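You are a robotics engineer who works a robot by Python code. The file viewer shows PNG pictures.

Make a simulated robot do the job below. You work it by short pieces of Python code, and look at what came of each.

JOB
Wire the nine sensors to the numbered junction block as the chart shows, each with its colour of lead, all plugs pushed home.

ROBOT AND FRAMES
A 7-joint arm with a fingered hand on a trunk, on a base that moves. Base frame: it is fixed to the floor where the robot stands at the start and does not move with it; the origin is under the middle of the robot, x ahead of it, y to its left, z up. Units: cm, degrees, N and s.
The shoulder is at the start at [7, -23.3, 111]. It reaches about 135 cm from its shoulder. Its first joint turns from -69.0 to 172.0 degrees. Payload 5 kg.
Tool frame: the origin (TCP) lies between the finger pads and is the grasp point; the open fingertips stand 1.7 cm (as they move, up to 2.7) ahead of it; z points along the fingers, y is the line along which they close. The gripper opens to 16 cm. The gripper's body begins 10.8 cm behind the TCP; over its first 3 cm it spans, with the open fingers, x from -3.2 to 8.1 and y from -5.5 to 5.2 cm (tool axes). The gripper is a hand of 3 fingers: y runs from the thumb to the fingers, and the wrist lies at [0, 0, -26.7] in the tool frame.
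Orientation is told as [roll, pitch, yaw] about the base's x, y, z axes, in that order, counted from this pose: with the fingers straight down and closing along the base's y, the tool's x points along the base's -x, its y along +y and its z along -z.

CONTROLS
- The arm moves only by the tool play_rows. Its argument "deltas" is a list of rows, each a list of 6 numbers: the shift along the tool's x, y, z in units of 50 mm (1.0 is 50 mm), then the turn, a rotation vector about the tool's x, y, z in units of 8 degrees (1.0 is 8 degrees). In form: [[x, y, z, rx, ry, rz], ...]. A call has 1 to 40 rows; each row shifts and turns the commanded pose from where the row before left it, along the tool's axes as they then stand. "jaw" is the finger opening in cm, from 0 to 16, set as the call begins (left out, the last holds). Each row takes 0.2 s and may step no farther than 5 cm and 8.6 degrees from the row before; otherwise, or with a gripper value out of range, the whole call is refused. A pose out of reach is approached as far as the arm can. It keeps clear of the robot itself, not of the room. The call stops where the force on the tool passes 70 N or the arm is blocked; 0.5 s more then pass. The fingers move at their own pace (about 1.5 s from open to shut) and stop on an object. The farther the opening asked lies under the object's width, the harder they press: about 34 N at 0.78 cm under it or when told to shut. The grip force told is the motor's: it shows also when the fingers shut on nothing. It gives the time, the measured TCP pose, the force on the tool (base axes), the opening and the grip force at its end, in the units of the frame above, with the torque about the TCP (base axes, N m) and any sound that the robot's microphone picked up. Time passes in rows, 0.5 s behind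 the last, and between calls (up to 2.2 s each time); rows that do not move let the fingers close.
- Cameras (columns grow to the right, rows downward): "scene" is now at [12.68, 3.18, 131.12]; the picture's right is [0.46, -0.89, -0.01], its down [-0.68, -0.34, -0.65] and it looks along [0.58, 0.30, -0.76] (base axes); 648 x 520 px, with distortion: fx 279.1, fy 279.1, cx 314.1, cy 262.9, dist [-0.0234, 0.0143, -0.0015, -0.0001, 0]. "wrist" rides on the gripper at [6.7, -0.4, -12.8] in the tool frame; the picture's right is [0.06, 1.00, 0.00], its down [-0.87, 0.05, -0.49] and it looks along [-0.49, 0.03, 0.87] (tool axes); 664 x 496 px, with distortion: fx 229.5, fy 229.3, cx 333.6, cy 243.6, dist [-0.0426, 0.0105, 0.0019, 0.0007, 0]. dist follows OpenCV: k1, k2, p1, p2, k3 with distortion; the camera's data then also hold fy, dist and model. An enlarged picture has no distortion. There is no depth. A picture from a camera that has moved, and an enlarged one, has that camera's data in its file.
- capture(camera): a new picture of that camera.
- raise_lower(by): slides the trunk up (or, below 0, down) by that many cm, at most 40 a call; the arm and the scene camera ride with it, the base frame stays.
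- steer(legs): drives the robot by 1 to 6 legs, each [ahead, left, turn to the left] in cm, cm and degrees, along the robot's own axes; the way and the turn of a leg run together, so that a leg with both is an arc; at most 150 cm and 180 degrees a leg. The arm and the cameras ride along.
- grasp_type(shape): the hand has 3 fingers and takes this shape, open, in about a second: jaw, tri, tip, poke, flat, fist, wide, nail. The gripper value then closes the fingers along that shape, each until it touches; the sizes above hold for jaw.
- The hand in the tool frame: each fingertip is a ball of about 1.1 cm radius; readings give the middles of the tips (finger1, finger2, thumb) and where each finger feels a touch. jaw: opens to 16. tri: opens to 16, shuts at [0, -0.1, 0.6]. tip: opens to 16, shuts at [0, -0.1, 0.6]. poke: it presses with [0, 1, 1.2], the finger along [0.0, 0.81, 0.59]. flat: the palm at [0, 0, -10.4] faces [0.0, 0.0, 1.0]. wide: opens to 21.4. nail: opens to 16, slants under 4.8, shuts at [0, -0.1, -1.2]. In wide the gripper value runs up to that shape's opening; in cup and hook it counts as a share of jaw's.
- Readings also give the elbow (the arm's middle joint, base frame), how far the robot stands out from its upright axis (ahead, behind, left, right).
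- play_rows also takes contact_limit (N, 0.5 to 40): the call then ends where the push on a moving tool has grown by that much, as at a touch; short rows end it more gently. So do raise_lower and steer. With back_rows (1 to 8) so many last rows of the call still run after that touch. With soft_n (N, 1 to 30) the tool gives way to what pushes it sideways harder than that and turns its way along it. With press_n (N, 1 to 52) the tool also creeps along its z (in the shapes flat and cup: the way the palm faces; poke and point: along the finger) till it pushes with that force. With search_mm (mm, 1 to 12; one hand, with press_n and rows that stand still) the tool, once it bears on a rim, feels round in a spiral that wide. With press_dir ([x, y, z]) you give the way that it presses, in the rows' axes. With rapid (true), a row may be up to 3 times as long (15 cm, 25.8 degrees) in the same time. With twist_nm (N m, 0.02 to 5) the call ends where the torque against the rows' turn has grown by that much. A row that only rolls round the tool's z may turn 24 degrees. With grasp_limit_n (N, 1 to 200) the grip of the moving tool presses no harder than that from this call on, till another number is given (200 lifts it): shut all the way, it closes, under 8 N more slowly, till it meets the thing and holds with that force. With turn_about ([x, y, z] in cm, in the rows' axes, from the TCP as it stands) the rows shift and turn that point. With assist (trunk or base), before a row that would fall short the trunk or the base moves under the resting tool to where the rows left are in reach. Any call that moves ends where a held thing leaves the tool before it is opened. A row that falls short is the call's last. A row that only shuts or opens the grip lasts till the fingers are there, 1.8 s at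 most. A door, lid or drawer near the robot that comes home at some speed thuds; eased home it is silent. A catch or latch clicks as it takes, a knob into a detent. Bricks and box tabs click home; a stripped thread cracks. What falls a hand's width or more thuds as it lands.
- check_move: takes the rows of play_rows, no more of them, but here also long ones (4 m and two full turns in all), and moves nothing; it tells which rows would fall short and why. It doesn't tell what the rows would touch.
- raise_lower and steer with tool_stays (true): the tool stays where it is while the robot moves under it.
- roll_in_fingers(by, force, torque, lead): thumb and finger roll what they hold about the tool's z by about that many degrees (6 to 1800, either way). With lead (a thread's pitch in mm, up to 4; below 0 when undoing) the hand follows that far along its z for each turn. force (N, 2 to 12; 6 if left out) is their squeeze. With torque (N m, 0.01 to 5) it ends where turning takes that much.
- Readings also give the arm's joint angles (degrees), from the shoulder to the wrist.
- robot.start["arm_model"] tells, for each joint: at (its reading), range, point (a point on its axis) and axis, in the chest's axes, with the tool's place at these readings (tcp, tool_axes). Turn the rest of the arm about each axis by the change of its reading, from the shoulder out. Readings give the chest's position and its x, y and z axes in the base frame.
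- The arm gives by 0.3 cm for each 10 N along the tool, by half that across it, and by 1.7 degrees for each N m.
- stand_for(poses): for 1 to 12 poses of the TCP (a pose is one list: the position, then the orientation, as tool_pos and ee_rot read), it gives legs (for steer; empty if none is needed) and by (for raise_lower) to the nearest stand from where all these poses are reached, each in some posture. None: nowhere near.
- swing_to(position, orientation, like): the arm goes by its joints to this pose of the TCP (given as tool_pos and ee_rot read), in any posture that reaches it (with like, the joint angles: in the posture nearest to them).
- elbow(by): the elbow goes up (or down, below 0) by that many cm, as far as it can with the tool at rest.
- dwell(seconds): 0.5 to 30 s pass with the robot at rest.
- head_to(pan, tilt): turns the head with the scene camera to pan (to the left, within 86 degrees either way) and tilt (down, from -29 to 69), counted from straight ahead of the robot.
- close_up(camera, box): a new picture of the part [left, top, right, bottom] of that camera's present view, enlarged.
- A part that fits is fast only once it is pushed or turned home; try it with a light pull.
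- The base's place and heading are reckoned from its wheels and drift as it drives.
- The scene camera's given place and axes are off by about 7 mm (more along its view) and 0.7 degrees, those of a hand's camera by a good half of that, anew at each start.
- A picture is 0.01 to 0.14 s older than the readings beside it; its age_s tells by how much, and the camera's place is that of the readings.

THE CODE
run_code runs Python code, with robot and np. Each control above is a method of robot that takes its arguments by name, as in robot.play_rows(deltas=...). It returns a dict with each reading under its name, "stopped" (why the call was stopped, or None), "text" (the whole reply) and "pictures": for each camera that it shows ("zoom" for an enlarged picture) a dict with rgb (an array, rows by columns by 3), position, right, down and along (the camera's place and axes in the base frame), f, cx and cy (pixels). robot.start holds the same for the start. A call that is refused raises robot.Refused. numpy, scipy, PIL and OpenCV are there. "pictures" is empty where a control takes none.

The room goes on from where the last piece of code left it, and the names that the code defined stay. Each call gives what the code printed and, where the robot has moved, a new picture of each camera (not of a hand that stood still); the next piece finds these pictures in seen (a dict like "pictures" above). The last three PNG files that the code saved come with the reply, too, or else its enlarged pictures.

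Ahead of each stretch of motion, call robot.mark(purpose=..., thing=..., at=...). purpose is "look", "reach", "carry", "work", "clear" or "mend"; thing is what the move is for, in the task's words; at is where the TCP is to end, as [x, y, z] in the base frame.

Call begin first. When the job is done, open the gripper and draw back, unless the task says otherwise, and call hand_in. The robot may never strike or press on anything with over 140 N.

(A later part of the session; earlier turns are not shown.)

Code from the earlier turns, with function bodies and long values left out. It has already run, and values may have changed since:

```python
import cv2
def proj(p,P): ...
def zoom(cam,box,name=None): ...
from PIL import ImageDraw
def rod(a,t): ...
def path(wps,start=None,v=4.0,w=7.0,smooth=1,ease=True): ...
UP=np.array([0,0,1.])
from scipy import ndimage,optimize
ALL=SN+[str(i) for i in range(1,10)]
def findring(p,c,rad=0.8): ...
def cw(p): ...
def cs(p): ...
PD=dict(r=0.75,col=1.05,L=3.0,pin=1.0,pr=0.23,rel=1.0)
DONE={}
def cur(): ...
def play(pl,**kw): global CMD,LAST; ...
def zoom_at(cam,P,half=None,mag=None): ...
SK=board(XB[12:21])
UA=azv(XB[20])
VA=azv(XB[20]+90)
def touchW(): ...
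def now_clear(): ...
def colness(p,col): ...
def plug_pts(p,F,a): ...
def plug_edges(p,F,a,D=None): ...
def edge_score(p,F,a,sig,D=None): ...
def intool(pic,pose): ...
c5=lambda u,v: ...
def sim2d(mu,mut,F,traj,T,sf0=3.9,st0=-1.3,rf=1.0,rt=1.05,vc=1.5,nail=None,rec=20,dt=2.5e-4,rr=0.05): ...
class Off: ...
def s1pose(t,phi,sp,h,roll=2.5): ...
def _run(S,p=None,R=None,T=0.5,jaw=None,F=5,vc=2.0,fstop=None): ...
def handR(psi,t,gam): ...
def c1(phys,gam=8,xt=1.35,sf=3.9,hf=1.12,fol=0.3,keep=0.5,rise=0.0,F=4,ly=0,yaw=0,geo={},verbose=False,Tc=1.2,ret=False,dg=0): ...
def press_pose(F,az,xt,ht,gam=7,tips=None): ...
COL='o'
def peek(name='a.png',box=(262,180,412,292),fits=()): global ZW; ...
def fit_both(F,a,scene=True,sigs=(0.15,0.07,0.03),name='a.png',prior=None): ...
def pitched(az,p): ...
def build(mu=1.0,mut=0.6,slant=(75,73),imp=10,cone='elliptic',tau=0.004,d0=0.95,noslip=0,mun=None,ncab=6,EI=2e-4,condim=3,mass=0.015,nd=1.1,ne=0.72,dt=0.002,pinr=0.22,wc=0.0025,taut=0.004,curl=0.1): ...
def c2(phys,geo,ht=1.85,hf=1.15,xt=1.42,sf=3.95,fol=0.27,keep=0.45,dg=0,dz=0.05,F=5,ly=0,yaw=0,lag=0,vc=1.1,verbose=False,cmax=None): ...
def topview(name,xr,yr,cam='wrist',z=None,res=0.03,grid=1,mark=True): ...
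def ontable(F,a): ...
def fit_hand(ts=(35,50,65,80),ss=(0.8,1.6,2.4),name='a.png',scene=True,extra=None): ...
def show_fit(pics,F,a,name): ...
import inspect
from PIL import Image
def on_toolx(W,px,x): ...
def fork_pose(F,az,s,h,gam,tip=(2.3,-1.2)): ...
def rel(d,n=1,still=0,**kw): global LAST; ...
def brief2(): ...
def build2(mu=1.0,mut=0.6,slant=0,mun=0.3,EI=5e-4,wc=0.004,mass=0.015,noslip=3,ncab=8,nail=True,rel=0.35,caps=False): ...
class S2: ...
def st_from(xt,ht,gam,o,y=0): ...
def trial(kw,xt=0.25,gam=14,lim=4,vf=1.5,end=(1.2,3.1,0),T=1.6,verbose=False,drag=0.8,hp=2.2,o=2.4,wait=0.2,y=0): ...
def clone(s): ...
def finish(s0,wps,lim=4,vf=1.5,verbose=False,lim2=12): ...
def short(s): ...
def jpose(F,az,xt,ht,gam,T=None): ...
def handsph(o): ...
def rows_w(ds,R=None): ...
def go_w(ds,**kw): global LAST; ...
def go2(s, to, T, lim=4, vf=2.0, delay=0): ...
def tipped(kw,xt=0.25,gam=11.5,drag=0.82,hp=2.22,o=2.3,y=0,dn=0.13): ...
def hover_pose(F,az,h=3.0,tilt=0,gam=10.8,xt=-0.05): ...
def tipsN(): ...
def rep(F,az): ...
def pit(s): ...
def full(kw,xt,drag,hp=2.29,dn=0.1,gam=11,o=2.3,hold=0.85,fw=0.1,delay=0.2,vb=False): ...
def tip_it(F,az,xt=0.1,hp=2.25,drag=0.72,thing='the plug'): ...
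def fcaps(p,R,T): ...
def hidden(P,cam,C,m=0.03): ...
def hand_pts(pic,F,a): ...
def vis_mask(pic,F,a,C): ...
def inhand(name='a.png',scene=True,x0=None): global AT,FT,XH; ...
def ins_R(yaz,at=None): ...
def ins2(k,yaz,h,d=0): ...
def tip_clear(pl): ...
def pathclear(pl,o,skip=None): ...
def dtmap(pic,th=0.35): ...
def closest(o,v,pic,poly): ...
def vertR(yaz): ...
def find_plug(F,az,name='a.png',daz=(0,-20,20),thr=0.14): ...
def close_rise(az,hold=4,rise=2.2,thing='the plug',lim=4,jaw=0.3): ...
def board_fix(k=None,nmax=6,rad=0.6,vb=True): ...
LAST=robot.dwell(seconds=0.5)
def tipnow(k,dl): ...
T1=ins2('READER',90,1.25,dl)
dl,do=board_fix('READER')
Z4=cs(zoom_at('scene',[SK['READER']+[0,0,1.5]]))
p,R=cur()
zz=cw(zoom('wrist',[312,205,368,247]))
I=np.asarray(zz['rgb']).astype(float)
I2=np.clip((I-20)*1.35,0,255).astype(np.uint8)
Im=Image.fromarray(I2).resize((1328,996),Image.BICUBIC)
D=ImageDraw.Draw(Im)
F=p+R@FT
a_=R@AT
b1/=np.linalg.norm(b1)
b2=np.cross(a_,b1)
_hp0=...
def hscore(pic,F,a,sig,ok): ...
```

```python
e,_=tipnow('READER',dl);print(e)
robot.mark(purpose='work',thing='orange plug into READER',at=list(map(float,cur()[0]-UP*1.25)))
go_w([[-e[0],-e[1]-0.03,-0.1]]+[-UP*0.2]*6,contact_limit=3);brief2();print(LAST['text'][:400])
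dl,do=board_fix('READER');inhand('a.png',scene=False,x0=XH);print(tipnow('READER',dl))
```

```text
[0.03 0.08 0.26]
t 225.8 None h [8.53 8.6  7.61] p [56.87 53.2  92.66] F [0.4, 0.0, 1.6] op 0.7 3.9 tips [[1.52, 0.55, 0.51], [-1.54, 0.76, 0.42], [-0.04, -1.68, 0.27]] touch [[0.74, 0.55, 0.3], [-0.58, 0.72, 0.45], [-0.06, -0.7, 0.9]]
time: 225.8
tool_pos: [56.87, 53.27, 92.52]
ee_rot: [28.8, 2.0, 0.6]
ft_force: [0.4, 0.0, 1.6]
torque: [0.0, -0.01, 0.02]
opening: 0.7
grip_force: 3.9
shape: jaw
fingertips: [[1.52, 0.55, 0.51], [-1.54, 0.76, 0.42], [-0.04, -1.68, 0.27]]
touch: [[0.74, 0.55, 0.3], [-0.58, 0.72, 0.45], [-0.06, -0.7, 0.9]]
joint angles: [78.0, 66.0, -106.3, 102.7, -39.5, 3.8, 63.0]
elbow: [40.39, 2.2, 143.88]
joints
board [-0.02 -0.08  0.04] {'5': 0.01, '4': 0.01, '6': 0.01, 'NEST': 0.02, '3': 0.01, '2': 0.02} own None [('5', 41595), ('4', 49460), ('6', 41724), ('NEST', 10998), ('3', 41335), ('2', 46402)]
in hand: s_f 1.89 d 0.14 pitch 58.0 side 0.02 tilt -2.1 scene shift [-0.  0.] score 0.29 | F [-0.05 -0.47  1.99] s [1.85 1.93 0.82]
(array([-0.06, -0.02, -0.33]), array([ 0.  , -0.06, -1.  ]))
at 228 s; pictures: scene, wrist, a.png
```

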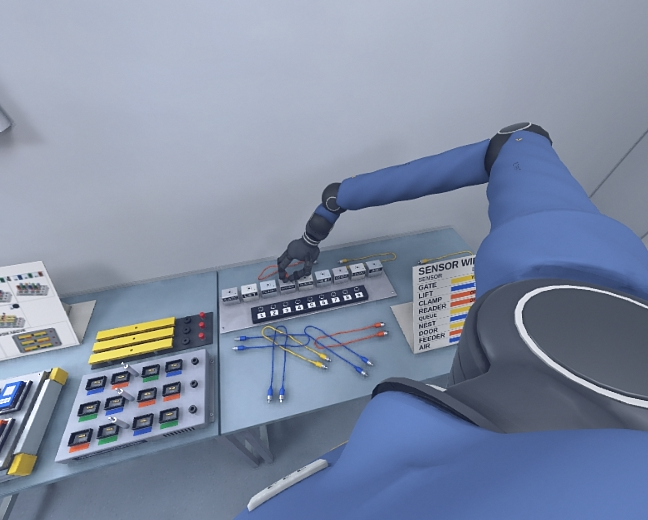

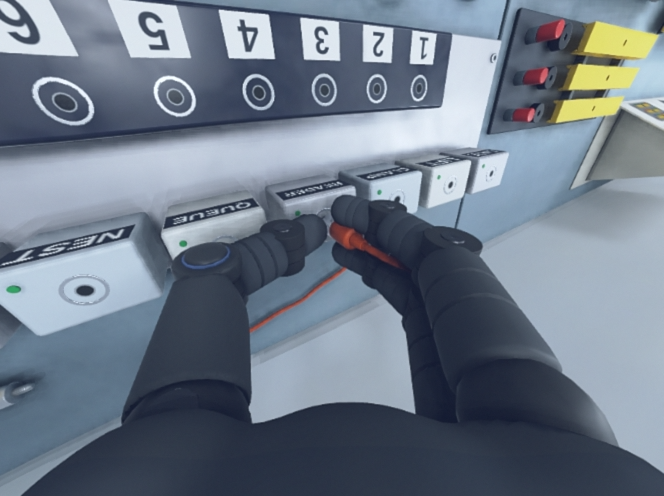

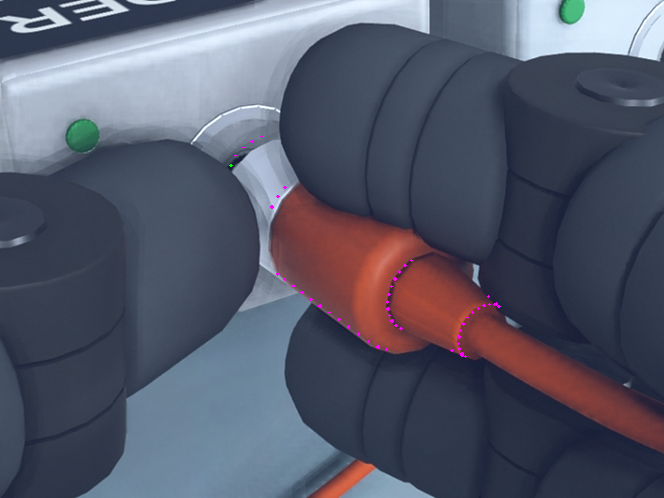

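```python
go_w([UP*0]*3,grasp_limit_n=10);brief2()
LAST=robot.dwell(seconds=1.0);brief2()
dl,do=board_fix('READER');inhand('a.png',scene=False,x0=XH);print(tipnow('READER',dl))
```

```text
t 228.8 None h [8.38 8.48 7.53] p [56.86 53.18 92.65] F [0.44, -0.11, 0.76] op 0.3 4.7 tips [[1.5, 0.48, 0.64], [-1.53, 0.82, 0.59], [-0.05, -1.68, 0.36]] touch [[0.84, 0.67, 0.3], [-0.71, 0.54, 0.5], [-0.09, -0.62, 0.84]]
t 229.8 None h [8.4  8.39 7.62] p [56.86 53.18 92.64] F [0.32, -0.76, 0.32] op 0.26 5.5 tips [[1.56, 0.41, 0.56], [-1.48, 0.62, 0.57], [0.0, -1.48, 0.36]] touch [[0.88, 0.81, -0.05], [-0.73, 0.49, 0.57], [-0.12, -0.57, 0.9]]
board [-0.02 -0.08  0.04] {'5': 0.01, '4': 0.01, '6': 0.01, 'NEST': 0.03, '3': 0.01, '2': 0.02} own None [('5', 39750), ('4', 41861), ('6', 48911), ('NEST', 13983), ('3', 40949), ('2', 38368)]
in hand: s_f 1.78 d -0.04 pitch 56.9 side 0.00 tilt -2.3 scene shift [-0.01 -0.01] score 0.21 | F [-0.07 -0.42  2.07] s [1.79 1.77 0.86]
(array([-0.03,  0.01, -0.38]), array([ 0.01, -0.08, -1.  ]))
at 231 s; pictures: scene, wrist, a.png
```

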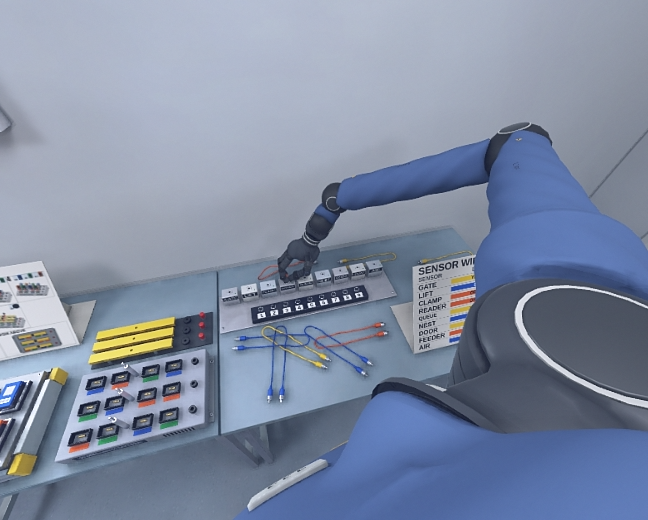

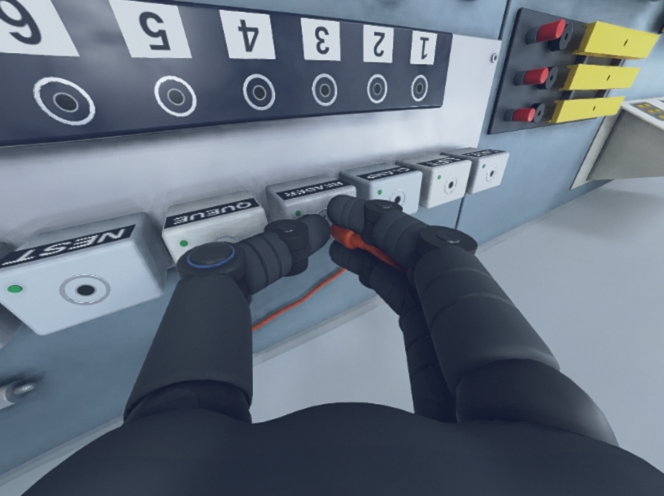

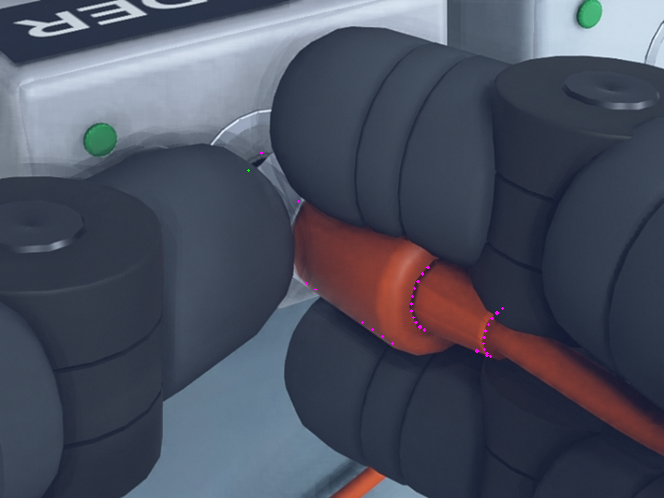

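```python
p,R=cur();Vp=p+R@(FT-AT*1.8)
def roll_path(p,R,pt,deg,n,shift=np.zeros(3)):
    out=[]
    for t in np.linspace(0,1,n+1):
        Q=rod(R[:,0],np.radians(deg*t));out.append((pt+Q@(p-pt)+shift*t,Q@R))
    return out
pl=roll_path(p,R,Vp,30,8,shift=np.array([0,-0.2,0.0]));print(pl[-1][1][:,2],pathclear(pl,0.5))
robot.mark(purpose='work',thing='orange plug in READER, roll the hand upright',at=list(map(float,pl[-1][0])))
r=play(pl,grasp_limit_n=3)
dl,do=board_fix('READER');inhand('a.png',scene=True,x0=[1.8,0,85]);print(tipnow('READER',dl))
```

```text
[-0.03 -0.02 -1.  ] {'table': 6.37, 'wall': 11.7, 'sens': 0.35, 'block': 5.99, 'chart': 25.11}
t 232.7 stop stopped in row 7: the held thing left the tool; the commanded pose is now the measured one pos [57.07 53.33 92.84] err [ 0.2   0.13 -0.16] ang 12.4 F [0.1, 0.6, 1.3] open 0.01 grip 3.1 q [84.8, 57.5, -109.5, 101.4, -57.3, -2.3, 71.5] elb [44.74, 9.77, 145.84]
    torque: [0.03, 0.01, -0.02] | fingertips: [[1.52, 0.34, 0.63], [-1.6, 0.51, 0.61], [-0.01, -1.36, 0.31]] | touch: [[0.84, 0.43, 0.99], [-0.56, 0.61, 0.64], -] | joints allow a turn about the tool's z of: [100.0, -250.0] | stopped in row 7: the held thing left the tool; the commanded pose is now the measured one
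board [ 0.08  0.01 -0.06] {'QUEUE': 0.02, '4': 0.01, '5': 0.01, '3': 0.02, 'CLAMP': 0.02, '6': 0.02} own None [('QUEUE', 10542), ('4', 46214), ('5', 48320), ('3', 41957), ('CLAMP', 12096), ('6', 35410)]
in hand: s_f 2.02 d -0.21 pitch 75.4 side 0.04 tilt -1.4 scene shift [ 0.11 -0.14] score 0.24 | F [-0.01  0.12  2.63] s [2.03 2.01 1.87]
(array([-0.08,  0.05, -0.67]), array([-0.01, -0.06, -1.  ]))
at 240 s; pictures: scene, wrist, a.png
```

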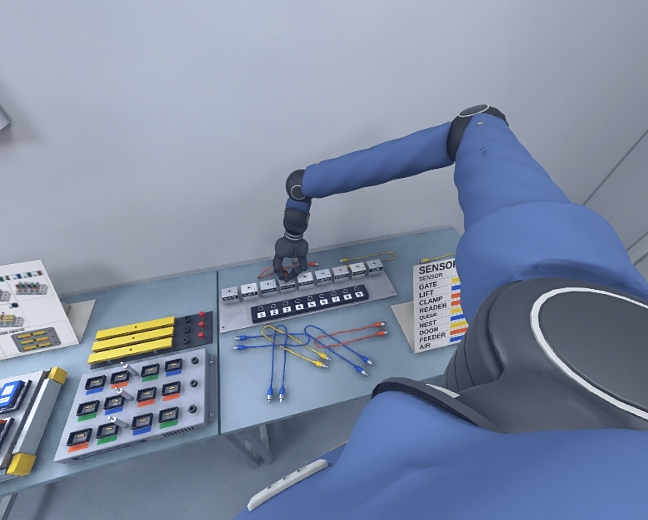

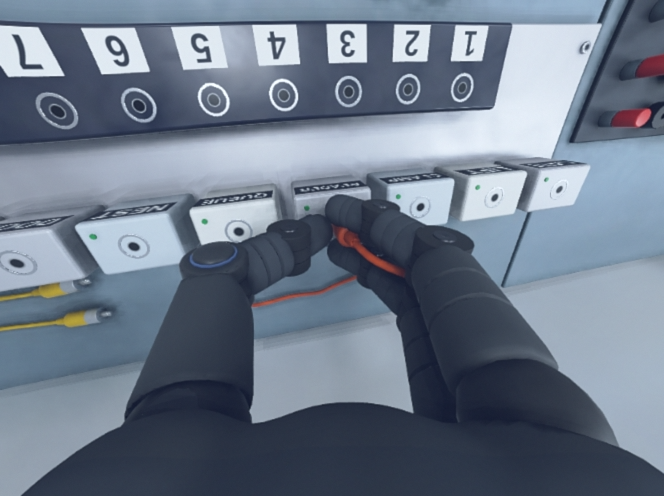

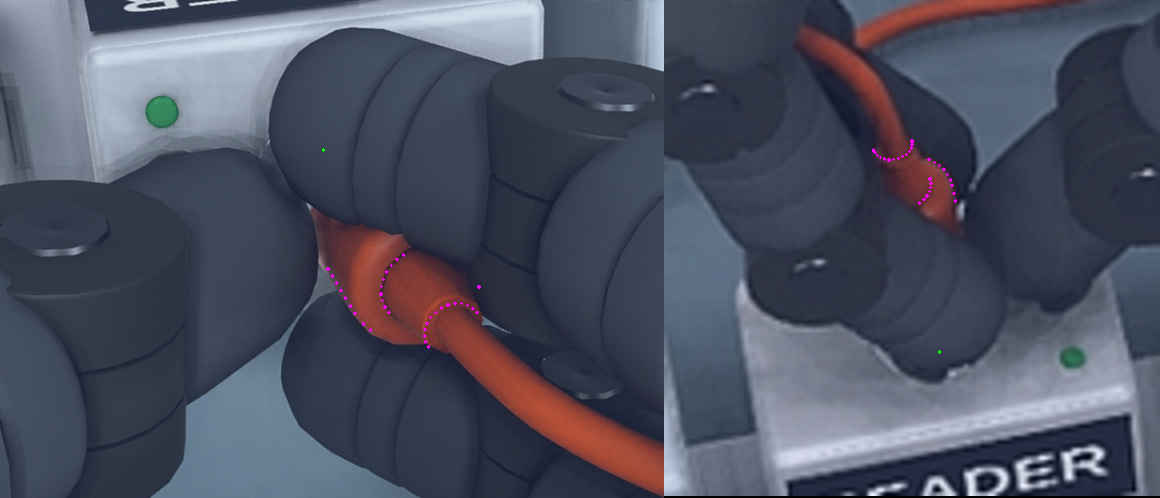

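```python
robot.mark(purpose='work',thing='orange plug into READER',at=list(map(float,cur()[0]-UP*0.6)))
go_w([np.array([0,0.05,-0.2])]*3+[UP*0]*2);brief2();print(LAST['text'][-300:]);print([k for k in LAST if k not in ('pictures',)])
dl,do=board_fix('READER');inhand('a.png',scene=False,x0=XH);print(tipnow('READER',dl))
```

```text
t 244.0 None h [8.1 7.9 7.9] p [56.98 53.57 92.47] F [-2.68, -0.87, 7.12] op 0.01 3.4 tips [[1.53, 0.12, 0.45], [-1.6, 0.51, 0.61], [-0.01, -1.36, 0.31]] touch [[0.84, 0.1, 0.91], [-0.72, 0.67, 0.55], None]
 [100.0, -250.0]
trunk travel left (down, up): [-89.1, 4.9]
robot x, y, heading: [-24.15, 49.52, 29.5]
stands out: [77.3, 28.0, 28.0, 78.7]
chest position: [-23.22, 49.35, 149.99]
chest axes: [[0.8682, 0.4962, -0.0033], [-0.4961, 0.8682, 0.0049], [0.0053, -0.0026, 1.0]]
head pan, tilt: [-36.9, 46.8]
['stopped', 'text', 'time', 'tool_pos', 'ee_rot', 'ft_force', 'mean force', 'torque', 'opening', 'grip_force', 'shape', 'fingertips', 'touch', 'joint angles', 'elbow', "joints allow a turn about the tool's z of", 'trunk travel left (down, up)', 'robot x, y, heading', 'stands out', 'chest position', 'chest axes', 'head pan, tilt']
board [0.05 0.11 0.03] {'QUEUE': 0.01, '4': 0.01, '5': 0.01, '3': 0.01, 'CLAMP': 0.03, '6': 0.02} own None [('QUEUE', 10180), ('4', 36870), ('5', 41873), ('3', 41730), ('CLAMP', 11723), ('6', 33682)]
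in hand: s_f 1.83 d -0.24 pitch 68.4 side 0.02 tilt 2.6 scene shift [-0.04  0.01] score 0.20 | F [ 0.1  -0.13  2.32] s [1.76 1.89 1.41]
(array([-0.26, -0.21, -0.81]), array([-0.08, -0.18, -0.98]))
at 251 s; pictures: scene, wrist, a.png
```

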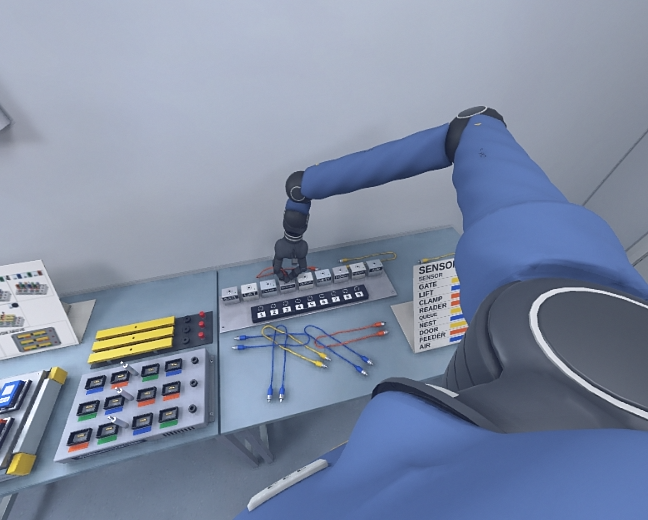

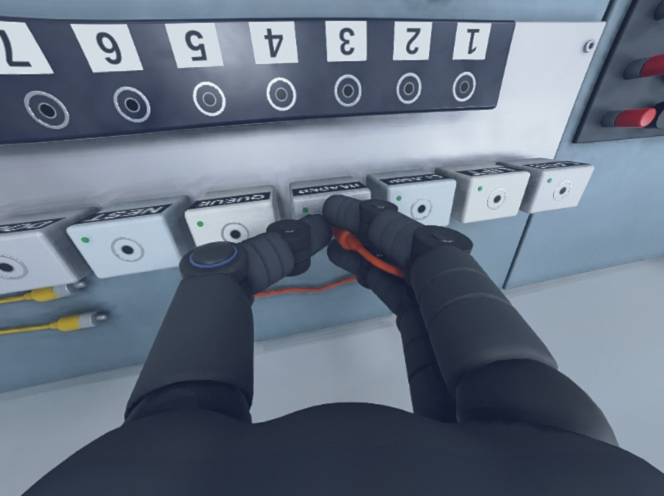

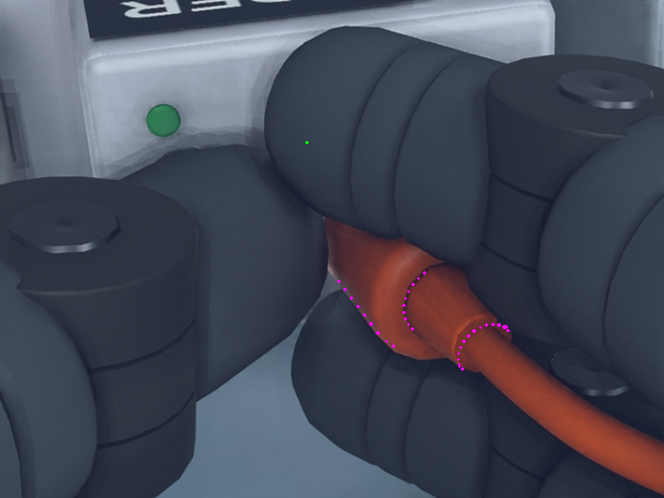

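```python
go_w([np.array([-0.05,-0.08,-0.2])]*2+[UP*0]*2);brief2();print([l for l in LAST['text'].split('\n') if 'sound' in l or 'click' in l])
dl,do=board_fix('READER');inhand('a.png',scene=True,x0=[1.7,0,75]);print(tipnow('READER',dl))
```

```text
t 254.8 None h [7.65 7.41 7.4 ] p [56.87 53.3  91.96] F [-1.21, -0.58, 7.28] op 0.01 2.4 tips [[1.45, -0.03, 0.37], [-1.6, 0.51, 0.61], [-0.01, -1.36, 0.31]] touch [[0.68, 0.28, 0.63], [-0.63, 0.57, 0.52], None]
[]
board [ 0.03 -0.05 -0.14] {'4': 0.01, '5': 0.01, '3': 0.01, 'CLAMP': 0.03, '6': 0.02, 'NEST': 0.03} own None [('4', 53524), ('5', 47286), ('3', 47583), ('CLAMP', 11757), ('6', 46357), ('NEST', 12229)]
in hand: s_f 1.20 d -0.32 pitch 73.9 side 0.03 tilt -3.3 scene shift [-0.05 -0.13] score 0.35 | F [-0.04  0.22  1.73] s [1.32 1.07 0.93]
(array([-0.06,  0.01, -0.52]), array([ 0.02, -0.09, -1.  ]))
at 262 s; pictures: scene, wrist, a.png
```

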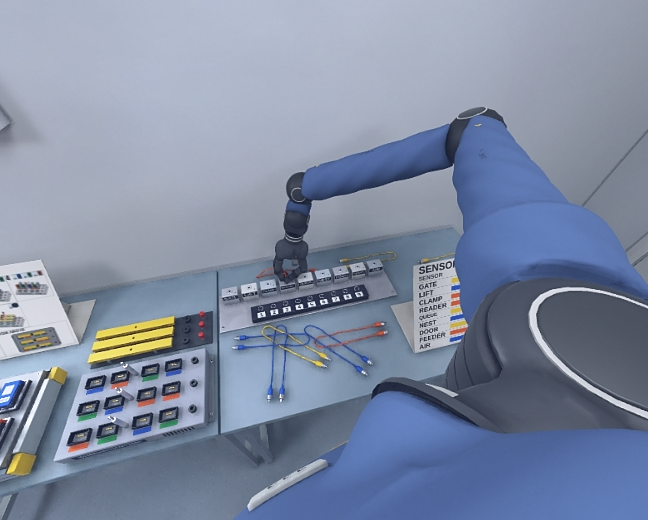

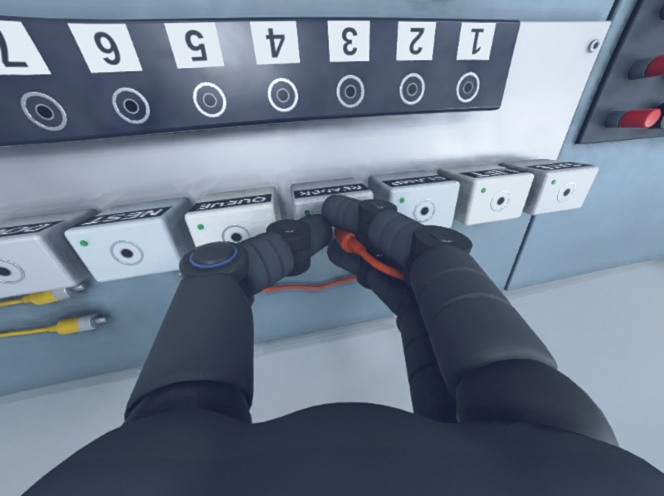

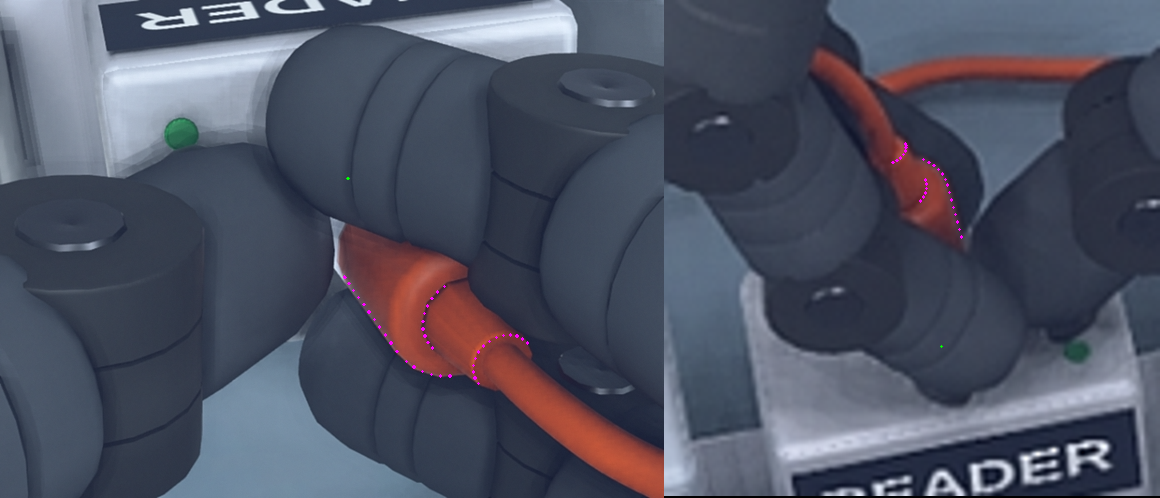

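```python
robot.mark(purpose='work',thing='orange plug in READER, light pull',at=list(map(float,cur()[0]+UP*0.6)))
for i in range(3):
    go_w([np.array([0.02,0.0,0.25])]+[UP*0]*2);brief2()
z=robot.close_up(camera='wrist',box=[280,190,390,272])['pictures']['zoom'];Image.fromarray(z['rgb']).save('a.png')
Z4=cs(zoom_at('scene',[SK['READER']+[0,0,1.5]]));u,v=proj(Z4,SK['READER']+UP*2)[0].astype(int)
Image.fromarray(Z4['rgb']).crop((u-62,v-62,u+62,v+62)).resize((496,496),Image.BICUBIC).save('b.png')
```

```text
t 265.6 None h [7.62 7.43 7.42] p [56.86 53.27 91.98] F [0.64, -0.65, 3.37] op 0.01 3.0 tips [[1.51, -0.01, 0.43], [-1.6, 0.51, 0.61], [-0.01, -1.36, 0.31]] touch [[0.68, 0.33, 0.51], [-0.76, 0.69, 0.47], None]
t 267.3 None h [7.88 7.75 7.74] p [56.88 53.39 92.3 ] F [2.03, -1.82, -0.22] op 0.01 2.9 tips [[1.53, 0.08, 0.51], [-1.6, 0.51, 0.61], [-0.01, -1.36, 0.31]] touch [[0.62, 0.31, 0.48], [-0.75, 0.49, 0.62], None]
t 268.7 None h [7.94 7.88 7.86] p [57.06 53.29 92.45] F [0.57, -0.92, -1.74] op 0.01 2.9 tips [[1.48, 0.01, 0.58], [-1.49, 0.36, 0.6], [0.0, -1.29, 0.35]] touch [[0.82, 0.28, 0.59], [-0.63, 0.56, 0.62], [0.44, -0.42, 0.56]]
at 270 s; pictures: scene, wrist, a.png, b.png
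```

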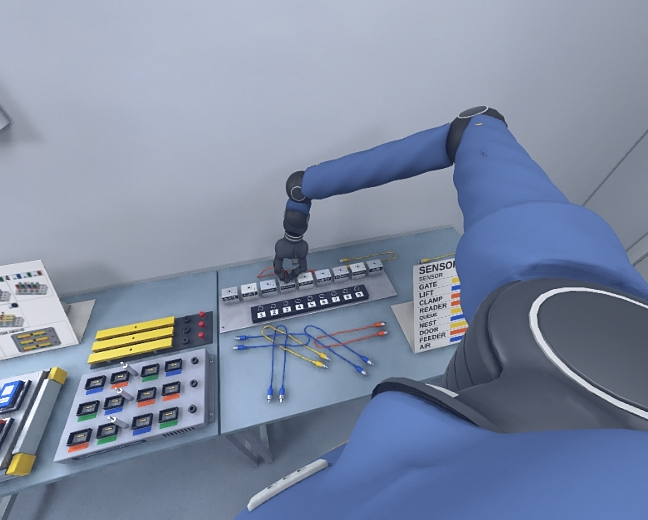

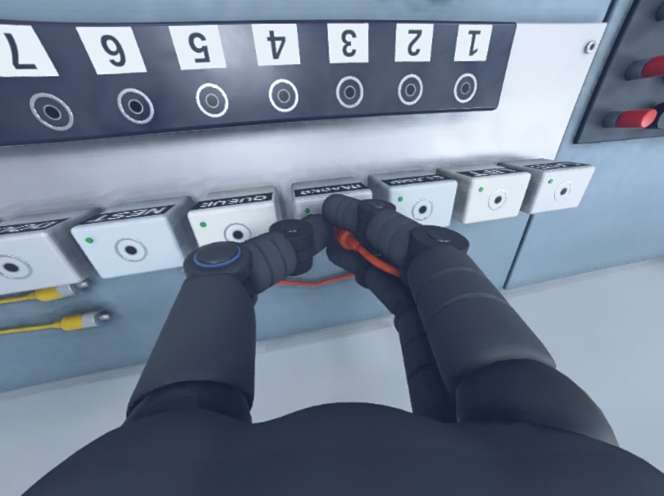

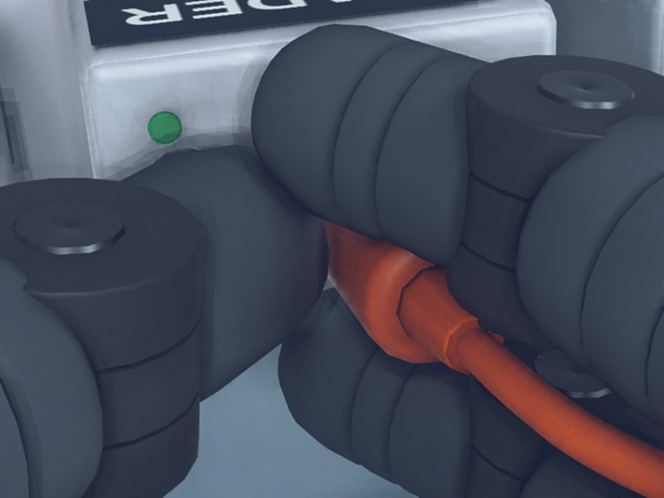

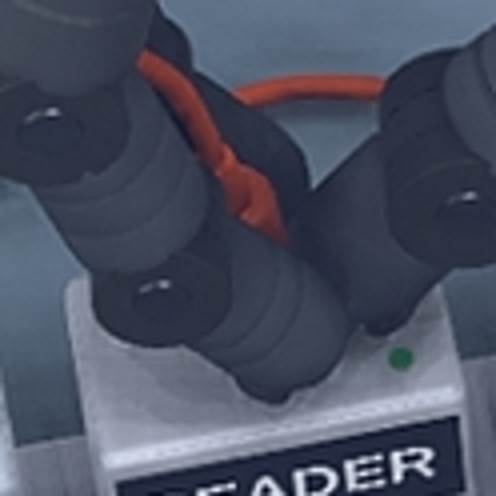

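```python
robot.mark(purpose='clear',thing='orange plug in READER',at=list(map(float,cur()[0]+UP*2)))
for i in range(3):
    go_w([np.array([0.0,0.0,0.3])]*2+[UP*0]*2);brief2()
z=robot.close_up(camera='wrist',box=[280,190,390,272])['pictures']['zoom'];Image.fromarray(z['rgb']).save('a.png')
Z4=cs(zoom_at('scene',[SK['READER']+[0,0,1.5]]));u,v=proj(Z4,SK['READER']+UP*2)[0].astype(int)
Image.fromarray(Z4['rgb']).crop((u-62,v-62,u+62,v+62)).resize((496,496),Image.BICUBIC).save('b.png')
```

```text
t 273.7 None h [8.56 8.54 8.48] p [56.98 53.28 93.07] F [-0.54, -0.73, -0.6] op 0.01 3.4 tips [[1.59, 0.19, 0.62], [-1.5, 0.28, 0.54], [0.0, -1.29, 0.35]] touch None
t 275.5 None h [9.14 9.13 9.07] p [57.05 53.29 93.66] F [-0.06, -0.39, -1.15] op 0.01 2.9 tips [[1.59, 0.19, 0.62], [-1.5, 0.28, 0.54], [0.0, -1.29, 0.35]] touch [[0.69, 0.16, 0.46], [-0.78, 0.4, 0.53], None]
t 277.0 None h [9.8  9.74 9.68] p [57.26 53.37 94.27] F [-0.39, -0.16, -0.14] op 0.01 2.8 tips [[1.49, 0.08, 0.55], [-1.5, 0.28, 0.54], [0.0, -1.29, 0.35]] touch None
at 277 s; pictures: scene, wrist, a.png, b.png
```

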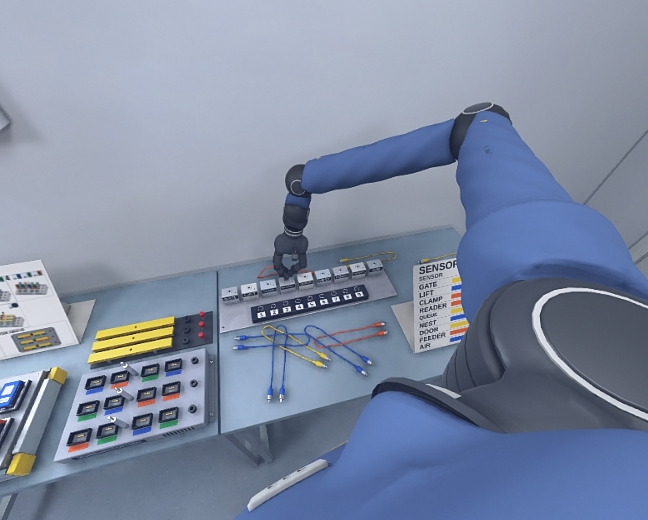

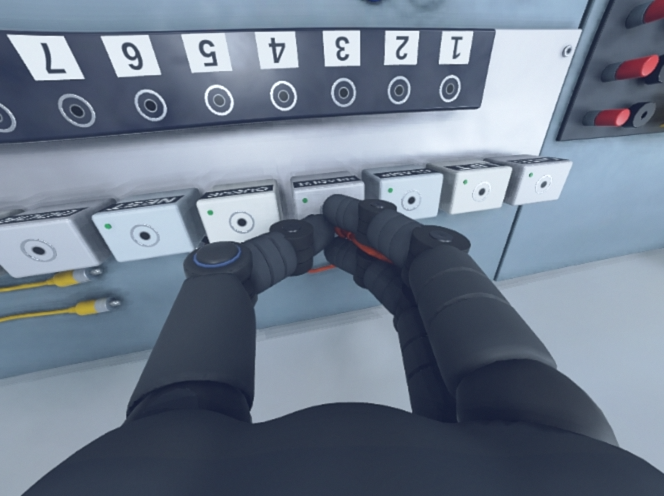

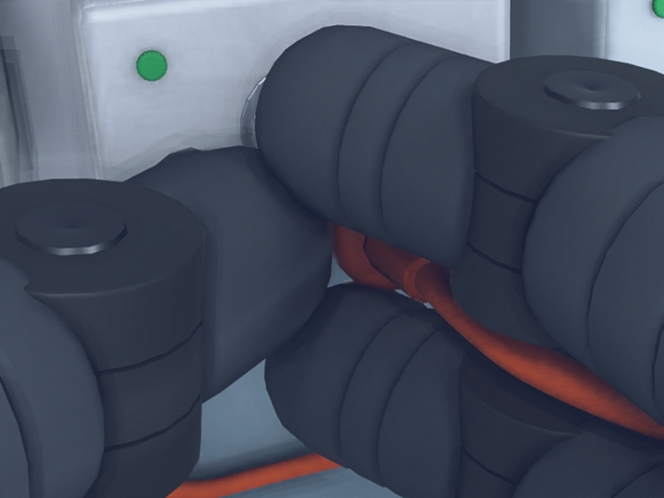

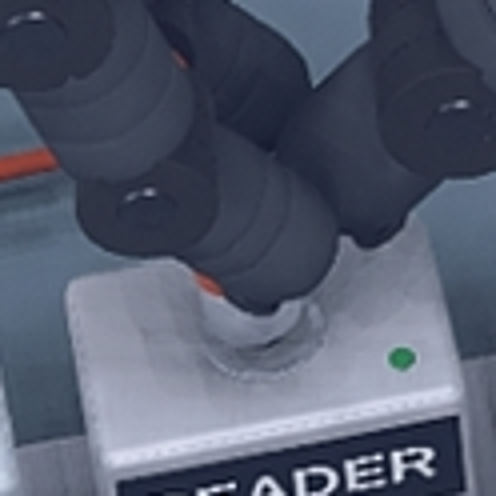

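```python
def insock(k,dl=0,name='a.png',x0=None,scene=True,wrist=True):
    """plug standing in socket k: gap under the collar and lean (u,v) in degrees"""
    p,R=cur();C=fcaps(p,R,np.array(LAST['fingertips']));S=SK[k]+dl
    pics=([cw(zoom_at('wrist',[S,S+UP*4],mag=6))] if wrist else [])+([cs(zoom_at('scene',[S+UP*2]))] if scene else [])
    sh=[np.zeros(3)]*len(pics)
    if scene:
        d=[findring(pics[-1],SK[n],0.6) for n in ALL if n not in DONE and n!=k and np.linalg.norm(SK[n]-SK[k])<15 and not hidden(SK[n][None],np.array(pics[-1]['position']),C,1.0)[0]]
        nm=[n for n in ALL if n not in DONE and n!=k and np.linalg.norm(SK[n]-SK[k])<15 and not hidden(SK[n][None],np.array(pics[-1]['position']),C,1.0)[0]]
        if nm: sh[-1]=np.median([c[0]-SK[n] for c,n in zip(d,nm)],0)-dl
    def world(x,i):
        a=-UP-UA*np.tan(np.radians(x[1]))-VA*np.tan(np.radians(x[2]));a/=np.linalg.norm(a)
        return S+sh[i]-UP*0.2-a*(x[0]+0.2)+UA*x[3]+VA*x[4],a
    sc=np.array([1,14,14,1,1.])
    def opt(x,sig):
        ok=[vis_mask(pc,*world(x,i),C) for i,pc in enumerate(pics)]
        f=lambda y:-sum(hscore(pc,*world(x+y*sc,i),sig,ok[i]) for i,pc in enumerate(pics))+1.5*((x+y*sc)[3:]**2).sum()
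        so=optimize.minimize(f,np.zeros(5),method='Nelder-Mead',options=dict(initial_simplex=np.vstack([np.zeros(5),np.eye(5)*sig*1.2]),xatol=3e-3,fatol=1e-4,maxfev=250));return x+so.x*sc,-so.fun
    c=[opt(np.array(x,float),0.15) for x in (x0 or [[0.05,0,0,0,0],[0.4,0,0,0,0]])];x=max(c,key=lambda z:z[1])[0]
    for sig in (0.1,0.05,0.03): x,s_=opt(x,sig)
    print('in',k,': gap %.2f lean u %.1f v %.1f off %.2f %.2f score %.2f'%(*x,s_),'scene shift',np.round(sh[-1],2))
    ims=[]
    for i,pc in enumerate(pics):
        F,a=world(x,i);P=hand_pts(pc,F,a)[0][vis_mask(pc,F,a,C)];U=proj(pc,np.r_[P,[S+sh[i]]]);I=Image.fromarray(np.asarray(pc['rgb']).astype(np.uint8))
        if scene and i==len(pics)-1:
            u,v=proj(pc,F-a*1.5)[0].astype(int);I=I.crop((u-50,v-50,u+50,v+50)).resize((500,500),Image.BICUBIC);U=(U-[u-50,v-50]+0.5)*5-0.5
        D=ImageDraw.Draw(I)
        for j,(x_,y_) in enumerate(U): D.ellipse([x_-1.2,y_-1.2,x_+1.2,y_+1.2],fill=(0,255,0) if j==len(U)-1 else (255,0,255))
        ims.append(I)
    O=Image.new('RGB',(sum(i.width for i in ims),500));x_=0
    for i in ims: O.paste(i,(x_,0));x_+=i.width
    O.save(name);return world(x,0)+(x,)
dl,do=board_fix('READER')
Fs,as_,xs=insock('READER',dl,x0=[[0.4,0,5,0,0],[0.4,0,12,0,0],[0.1,0,5,0,0]])
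p,R=cur();print('tool F',R.T@(Fs-p),'shoulder',R.T@(Fs-as_*3-p),LAST['fingertips'])
```

```text
board [ 0.25  0.09 -0.08] {'QUEUE': 0.01, '4': 0.02, '5': 0.02, '3': 0.02, 'CLAMP': 0.03, 'NEST': 0.03} own None [('QUEUE', 11094), ('4', 50278), ('5', 46677), ('3', 39318), ('CLAMP', 12533), ('NEST', 10419)]
in READER : gap -0.13 lean u 6.4 v 8.3 off -0.01 0.01 score 0.11 scene shift [-0.19 -0.09  0.08]
tool F [-0.06 -0.33  4.49] shoulder [-0.24  0.69  1.68] [[1.49, 0.08, 0.55], [-1.5, 0.28, 0.54], [0.0, -1.29, 0.35]]
at 277 s; pictures: a.png
```

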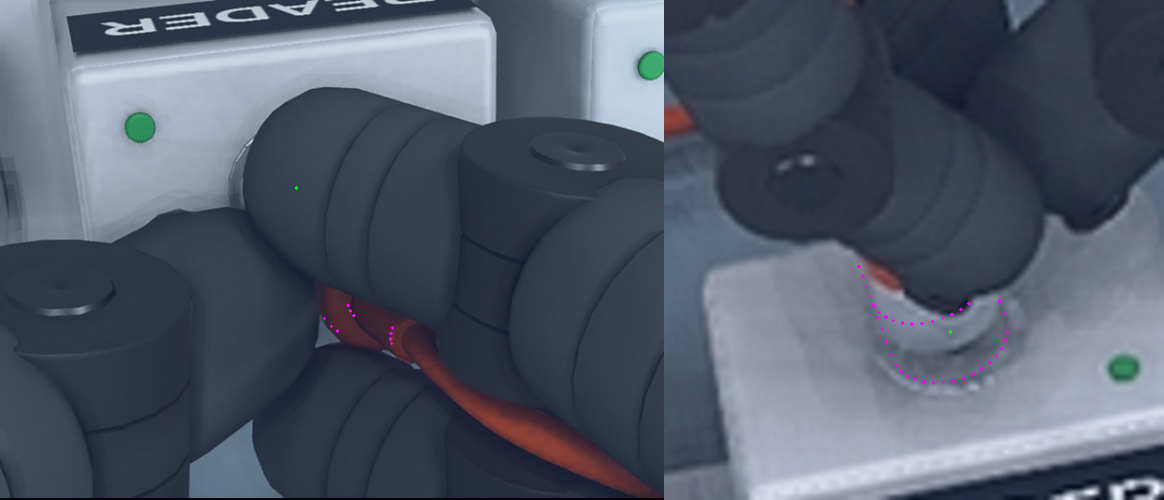

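```python
def pinch_pose(k,yaz,z,dl=0,side=-1):
    R=vertR(yaz);return SK[k]+dl+UP*z-R@np.array([0.78*side,0,0.55]),R
Pp=pinch_pose('READER',90,2.7,dl+UA*0.1+VA*0.15)
p,R=cur();pl=[(p,R)]*2+path([(Pp[0]+UP*1.0,Pp[1]),Pp],v=0.6,w=4)
robot.mark(purpose='reach',thing='orange plug in READER',at=list(map(float,Pp[0])))
r=play(pl,jaw=2.6)
dl,do=board_fix('READER')
Fs,as_,xs=insock('READER',dl,x0=[[0.4,0,5,0,0],[0.4,5,12,0,0]])
p,R=cur();print('grip point in tool',R.T@(Fs-as_*2.3-p))
```

```text
t 279.6 stop None pos [56.04 54.09 93.22] err [-0.42  0.04  0.04] ang 0.3 F [-0.3, 0.1, -0.3] open 2.54 grip 0.1 q [86.8, 50.7, -111.2, 101.1, -67.1, -6.8, 79.4] elb [47.22, 15.84, 146.68]
    torque: [-0.01, 0.0, -0.01] | fingertips: [[1.49, 2.36, 0.56], [-1.55, 2.31, 0.6], [0.0, -2.57, 0.51]] | joints allow a turn about the tool's z of: [90.0, -260.0]
board [-0.1   0.03  0.01] {'3': 0.01, '4': 0.01, '2': 0.01, '5': 0.02, '1': 0.01} own (array([0.18, 0.19, 0.01]), 1586) [('READER', 1586), ('3', 39998), ('4', 44900), ('2', 38043), ('5', 38063), ('1', 44646)]
in READER : gap 0.45 lean u 1.8 v 7.2 off 0.06 0.04 score 1.03 scene shift [ 0.14 -0.03 -0.01]
grip point in tool [-0.86  0.16  0.5 ]
at 287 s; pictures: scene, wrist, a.png
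```

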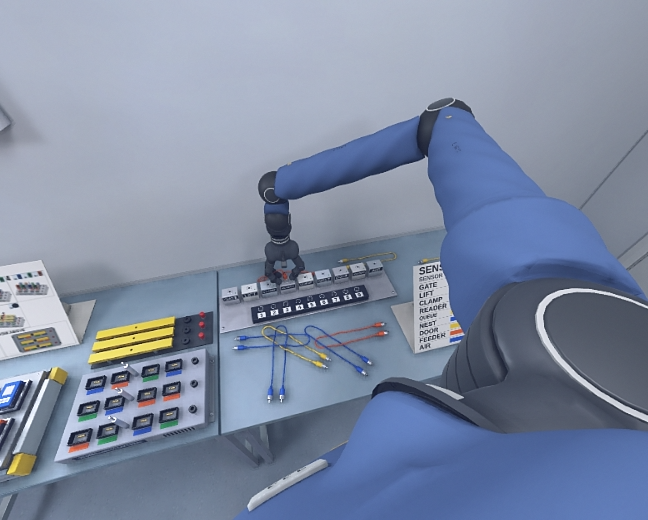

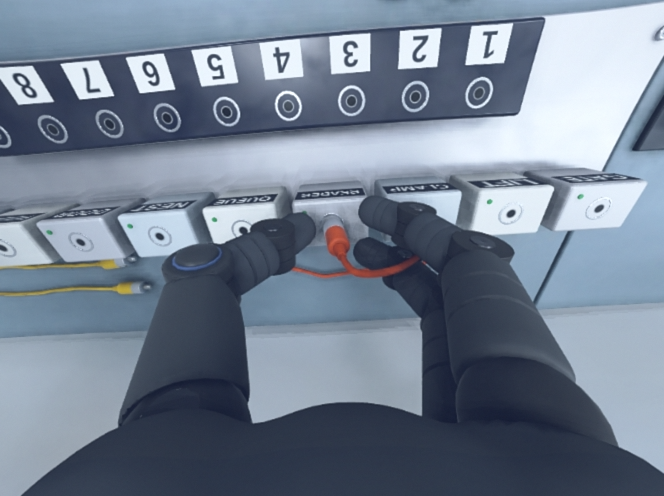

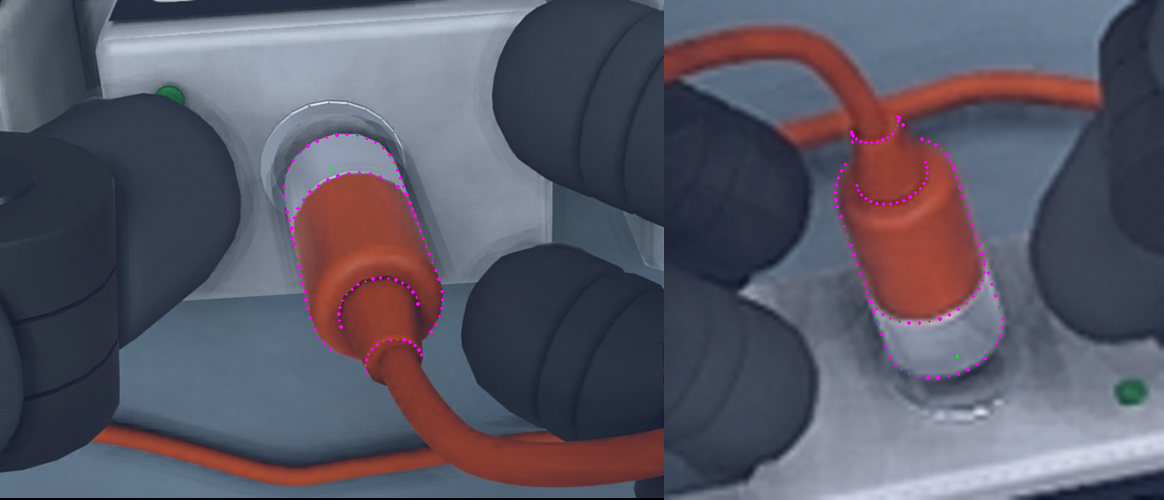

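```python
def sounds(): return [l for l in LAST['text'].split('\n') if l.split(':')[0] not in ('time','tool_pos','ee_rot','ft_force','opening','grip_force','shape','joint angles','elbow','trunk travel left (down, up)','robot x, y, heading','stands out','chest position','chest axes','head pan, tilt','mean force','torque','fingertips','touch',"joints allow a turn about the tool's z of")]
robot.mark(purpose='work',thing='orange plug, press home in READER',at=list(map(float,cur()[0]-UP*0.45)))
go_w([-VA*0.1+UA*0.05,-VA*0.1,UP*0,UP*0],jaw=0.85,grasp_limit_n=30);brief2()
for i in range(4):
    go_w([-UP*0.25,UP*0,UP*0]);brief2();print(sounds())
    if LAST['mean force'][2]>18: break
dl,do=board_fix('READER');Fs,as_,xs=insock('READER',dl)
```

```text
t 290.1 None h [9.04 8.65 9.13] p [56.33 53.75 93.25] F [0.26, -0.3, -0.43] op 0.92 8.5 tips [[1.46, 0.6, 0.22], [-1.54, 1.58, 0.61], [-0.07, -1.05, 0.13]] touch [None, [-1.04, 1.04, 0.44], [-0.33, -0.25, 0.35]]
t 291.1 None h [8.47 8.38 8.54] p [56.39 53.79 93.07] F [0.15, 0.3, 1.93] op 0.66 1.3 tips [[1.51, 1.32, 0.6], [-1.49, 1.51, 0.7], [-0.01, -1.42, 0.53]] touch [None, [-1.03, 0.8, 0.58], [-0.23, -0.39, 0.47]]
[]
t 291.8 None h [8.18 8.1  8.26] p [56.27 53.73 92.78] F [0.56, -0.56, 1.86] op 0.57 0.7 tips [[1.51, 1.32, 0.6], [-1.49, 1.51, 0.7], [-0.01, -1.42, 0.53]] touch [None, [-0.95, 0.87, 0.6], [-0.32, -0.56, 0.63]]
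[]
t 292.5 None h [7.95 7.87 8.03] p [56.28 53.68 92.56] F [1.06, -0.38, 2.7] op 0.57 0.6 tips [[1.51, 1.32, 0.6], [-1.49, 1.51, 0.7], [-0.01, -1.42, 0.53]] touch [None, [-1.02, 0.88, 0.67], [-0.27, -0.49, 0.55]]
[]
t 293.2 None h [7.59 7.51 7.67] p [56.18 53.69 92.19] F [1.17, -0.53, 2.79] op 0.58 0.7 tips [[1.51, 1.32, 0.6], [-1.49, 1.51, 0.7], [-0.01, -1.42, 0.53]] touch [None, [-1.07, 0.93, 0.68], [-0.43, -0.49, 0.59]]
[]
board [ 0.01 -0.09  0.02] {'3': 0.0, '4': 0.01, '2': 0.01, '5': 0.02, '1': 0.02} own (array([-0.61,  0.44,  0.02]), 2298) [('READER', 2298), ('3', 42012), ('4', 42586), ('2', 39592), ('5', 41810), ('1', 54194)]
in READER : gap 0.49 lean u -5.0 v 7.0 off 0.04 0.04 score 0.73 scene shift [ 0.02  0.08 -0.02]
at 293 s; pictures: scene, wrist, a.png
```

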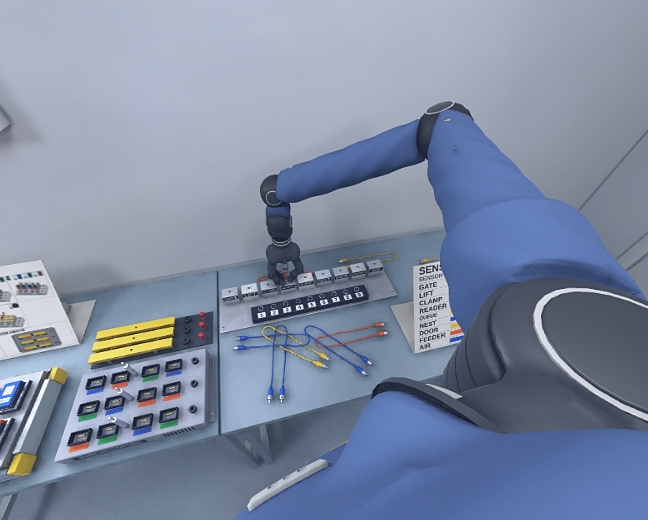

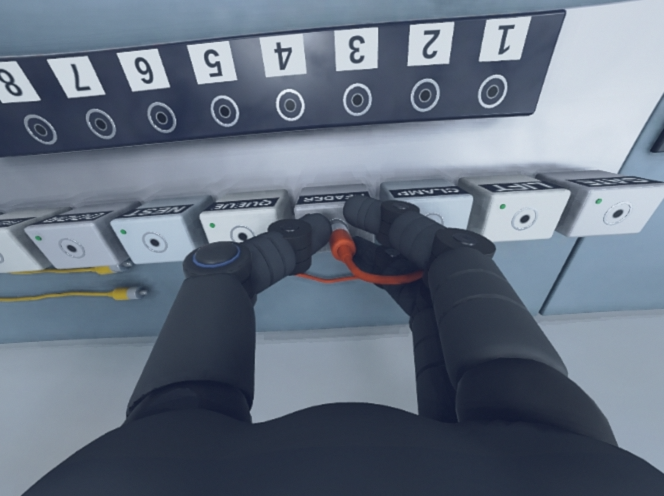

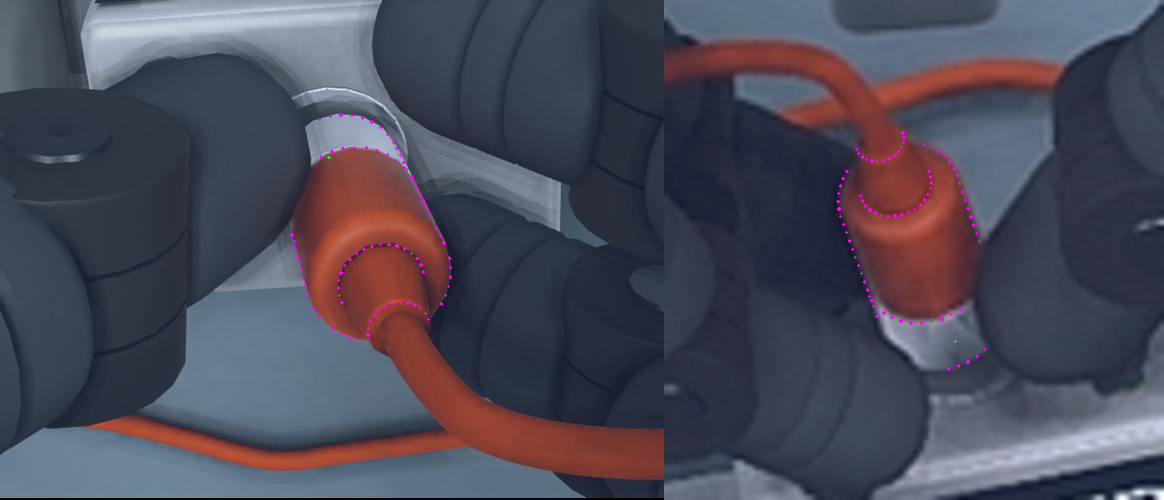

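```python
import inspect
w=robot.capture(camera='wrist')['pictures']['wrist'];s=robot.capture(camera='scene')['pictures']['scene']
Image.fromarray(w['rgb'].astype(np.uint8)).resize((1328,992),Image.BICUBIC).save('w.png')
Image.fromarray(s['rgb'].astype(np.uint8)).resize((1296,1040),Image.BICUBIC).save('s.png')
dl,do=board_fix('READER');F,a,x=insock('READER',dl)
```

```text
board [ 0.01 -0.09  0.02] {'3': 0.0, '4': 0.01, '2': 0.01, '5': 0.02, '1': 0.02} own (array([-0.61,  0.44,  0.02]), 2142) [('READER', 2142), ('3', 37983), ('4', 42372), ('2', 39061), ('5', 36693), ('1', 41463)]
in READER : gap 0.50 lean u -5.0 v 7.1 off 0.04 0.04 score 0.73 scene shift [ 0.02  0.08 -0.02]
at 293 s; pictures: w.png, s.png, a.png
```

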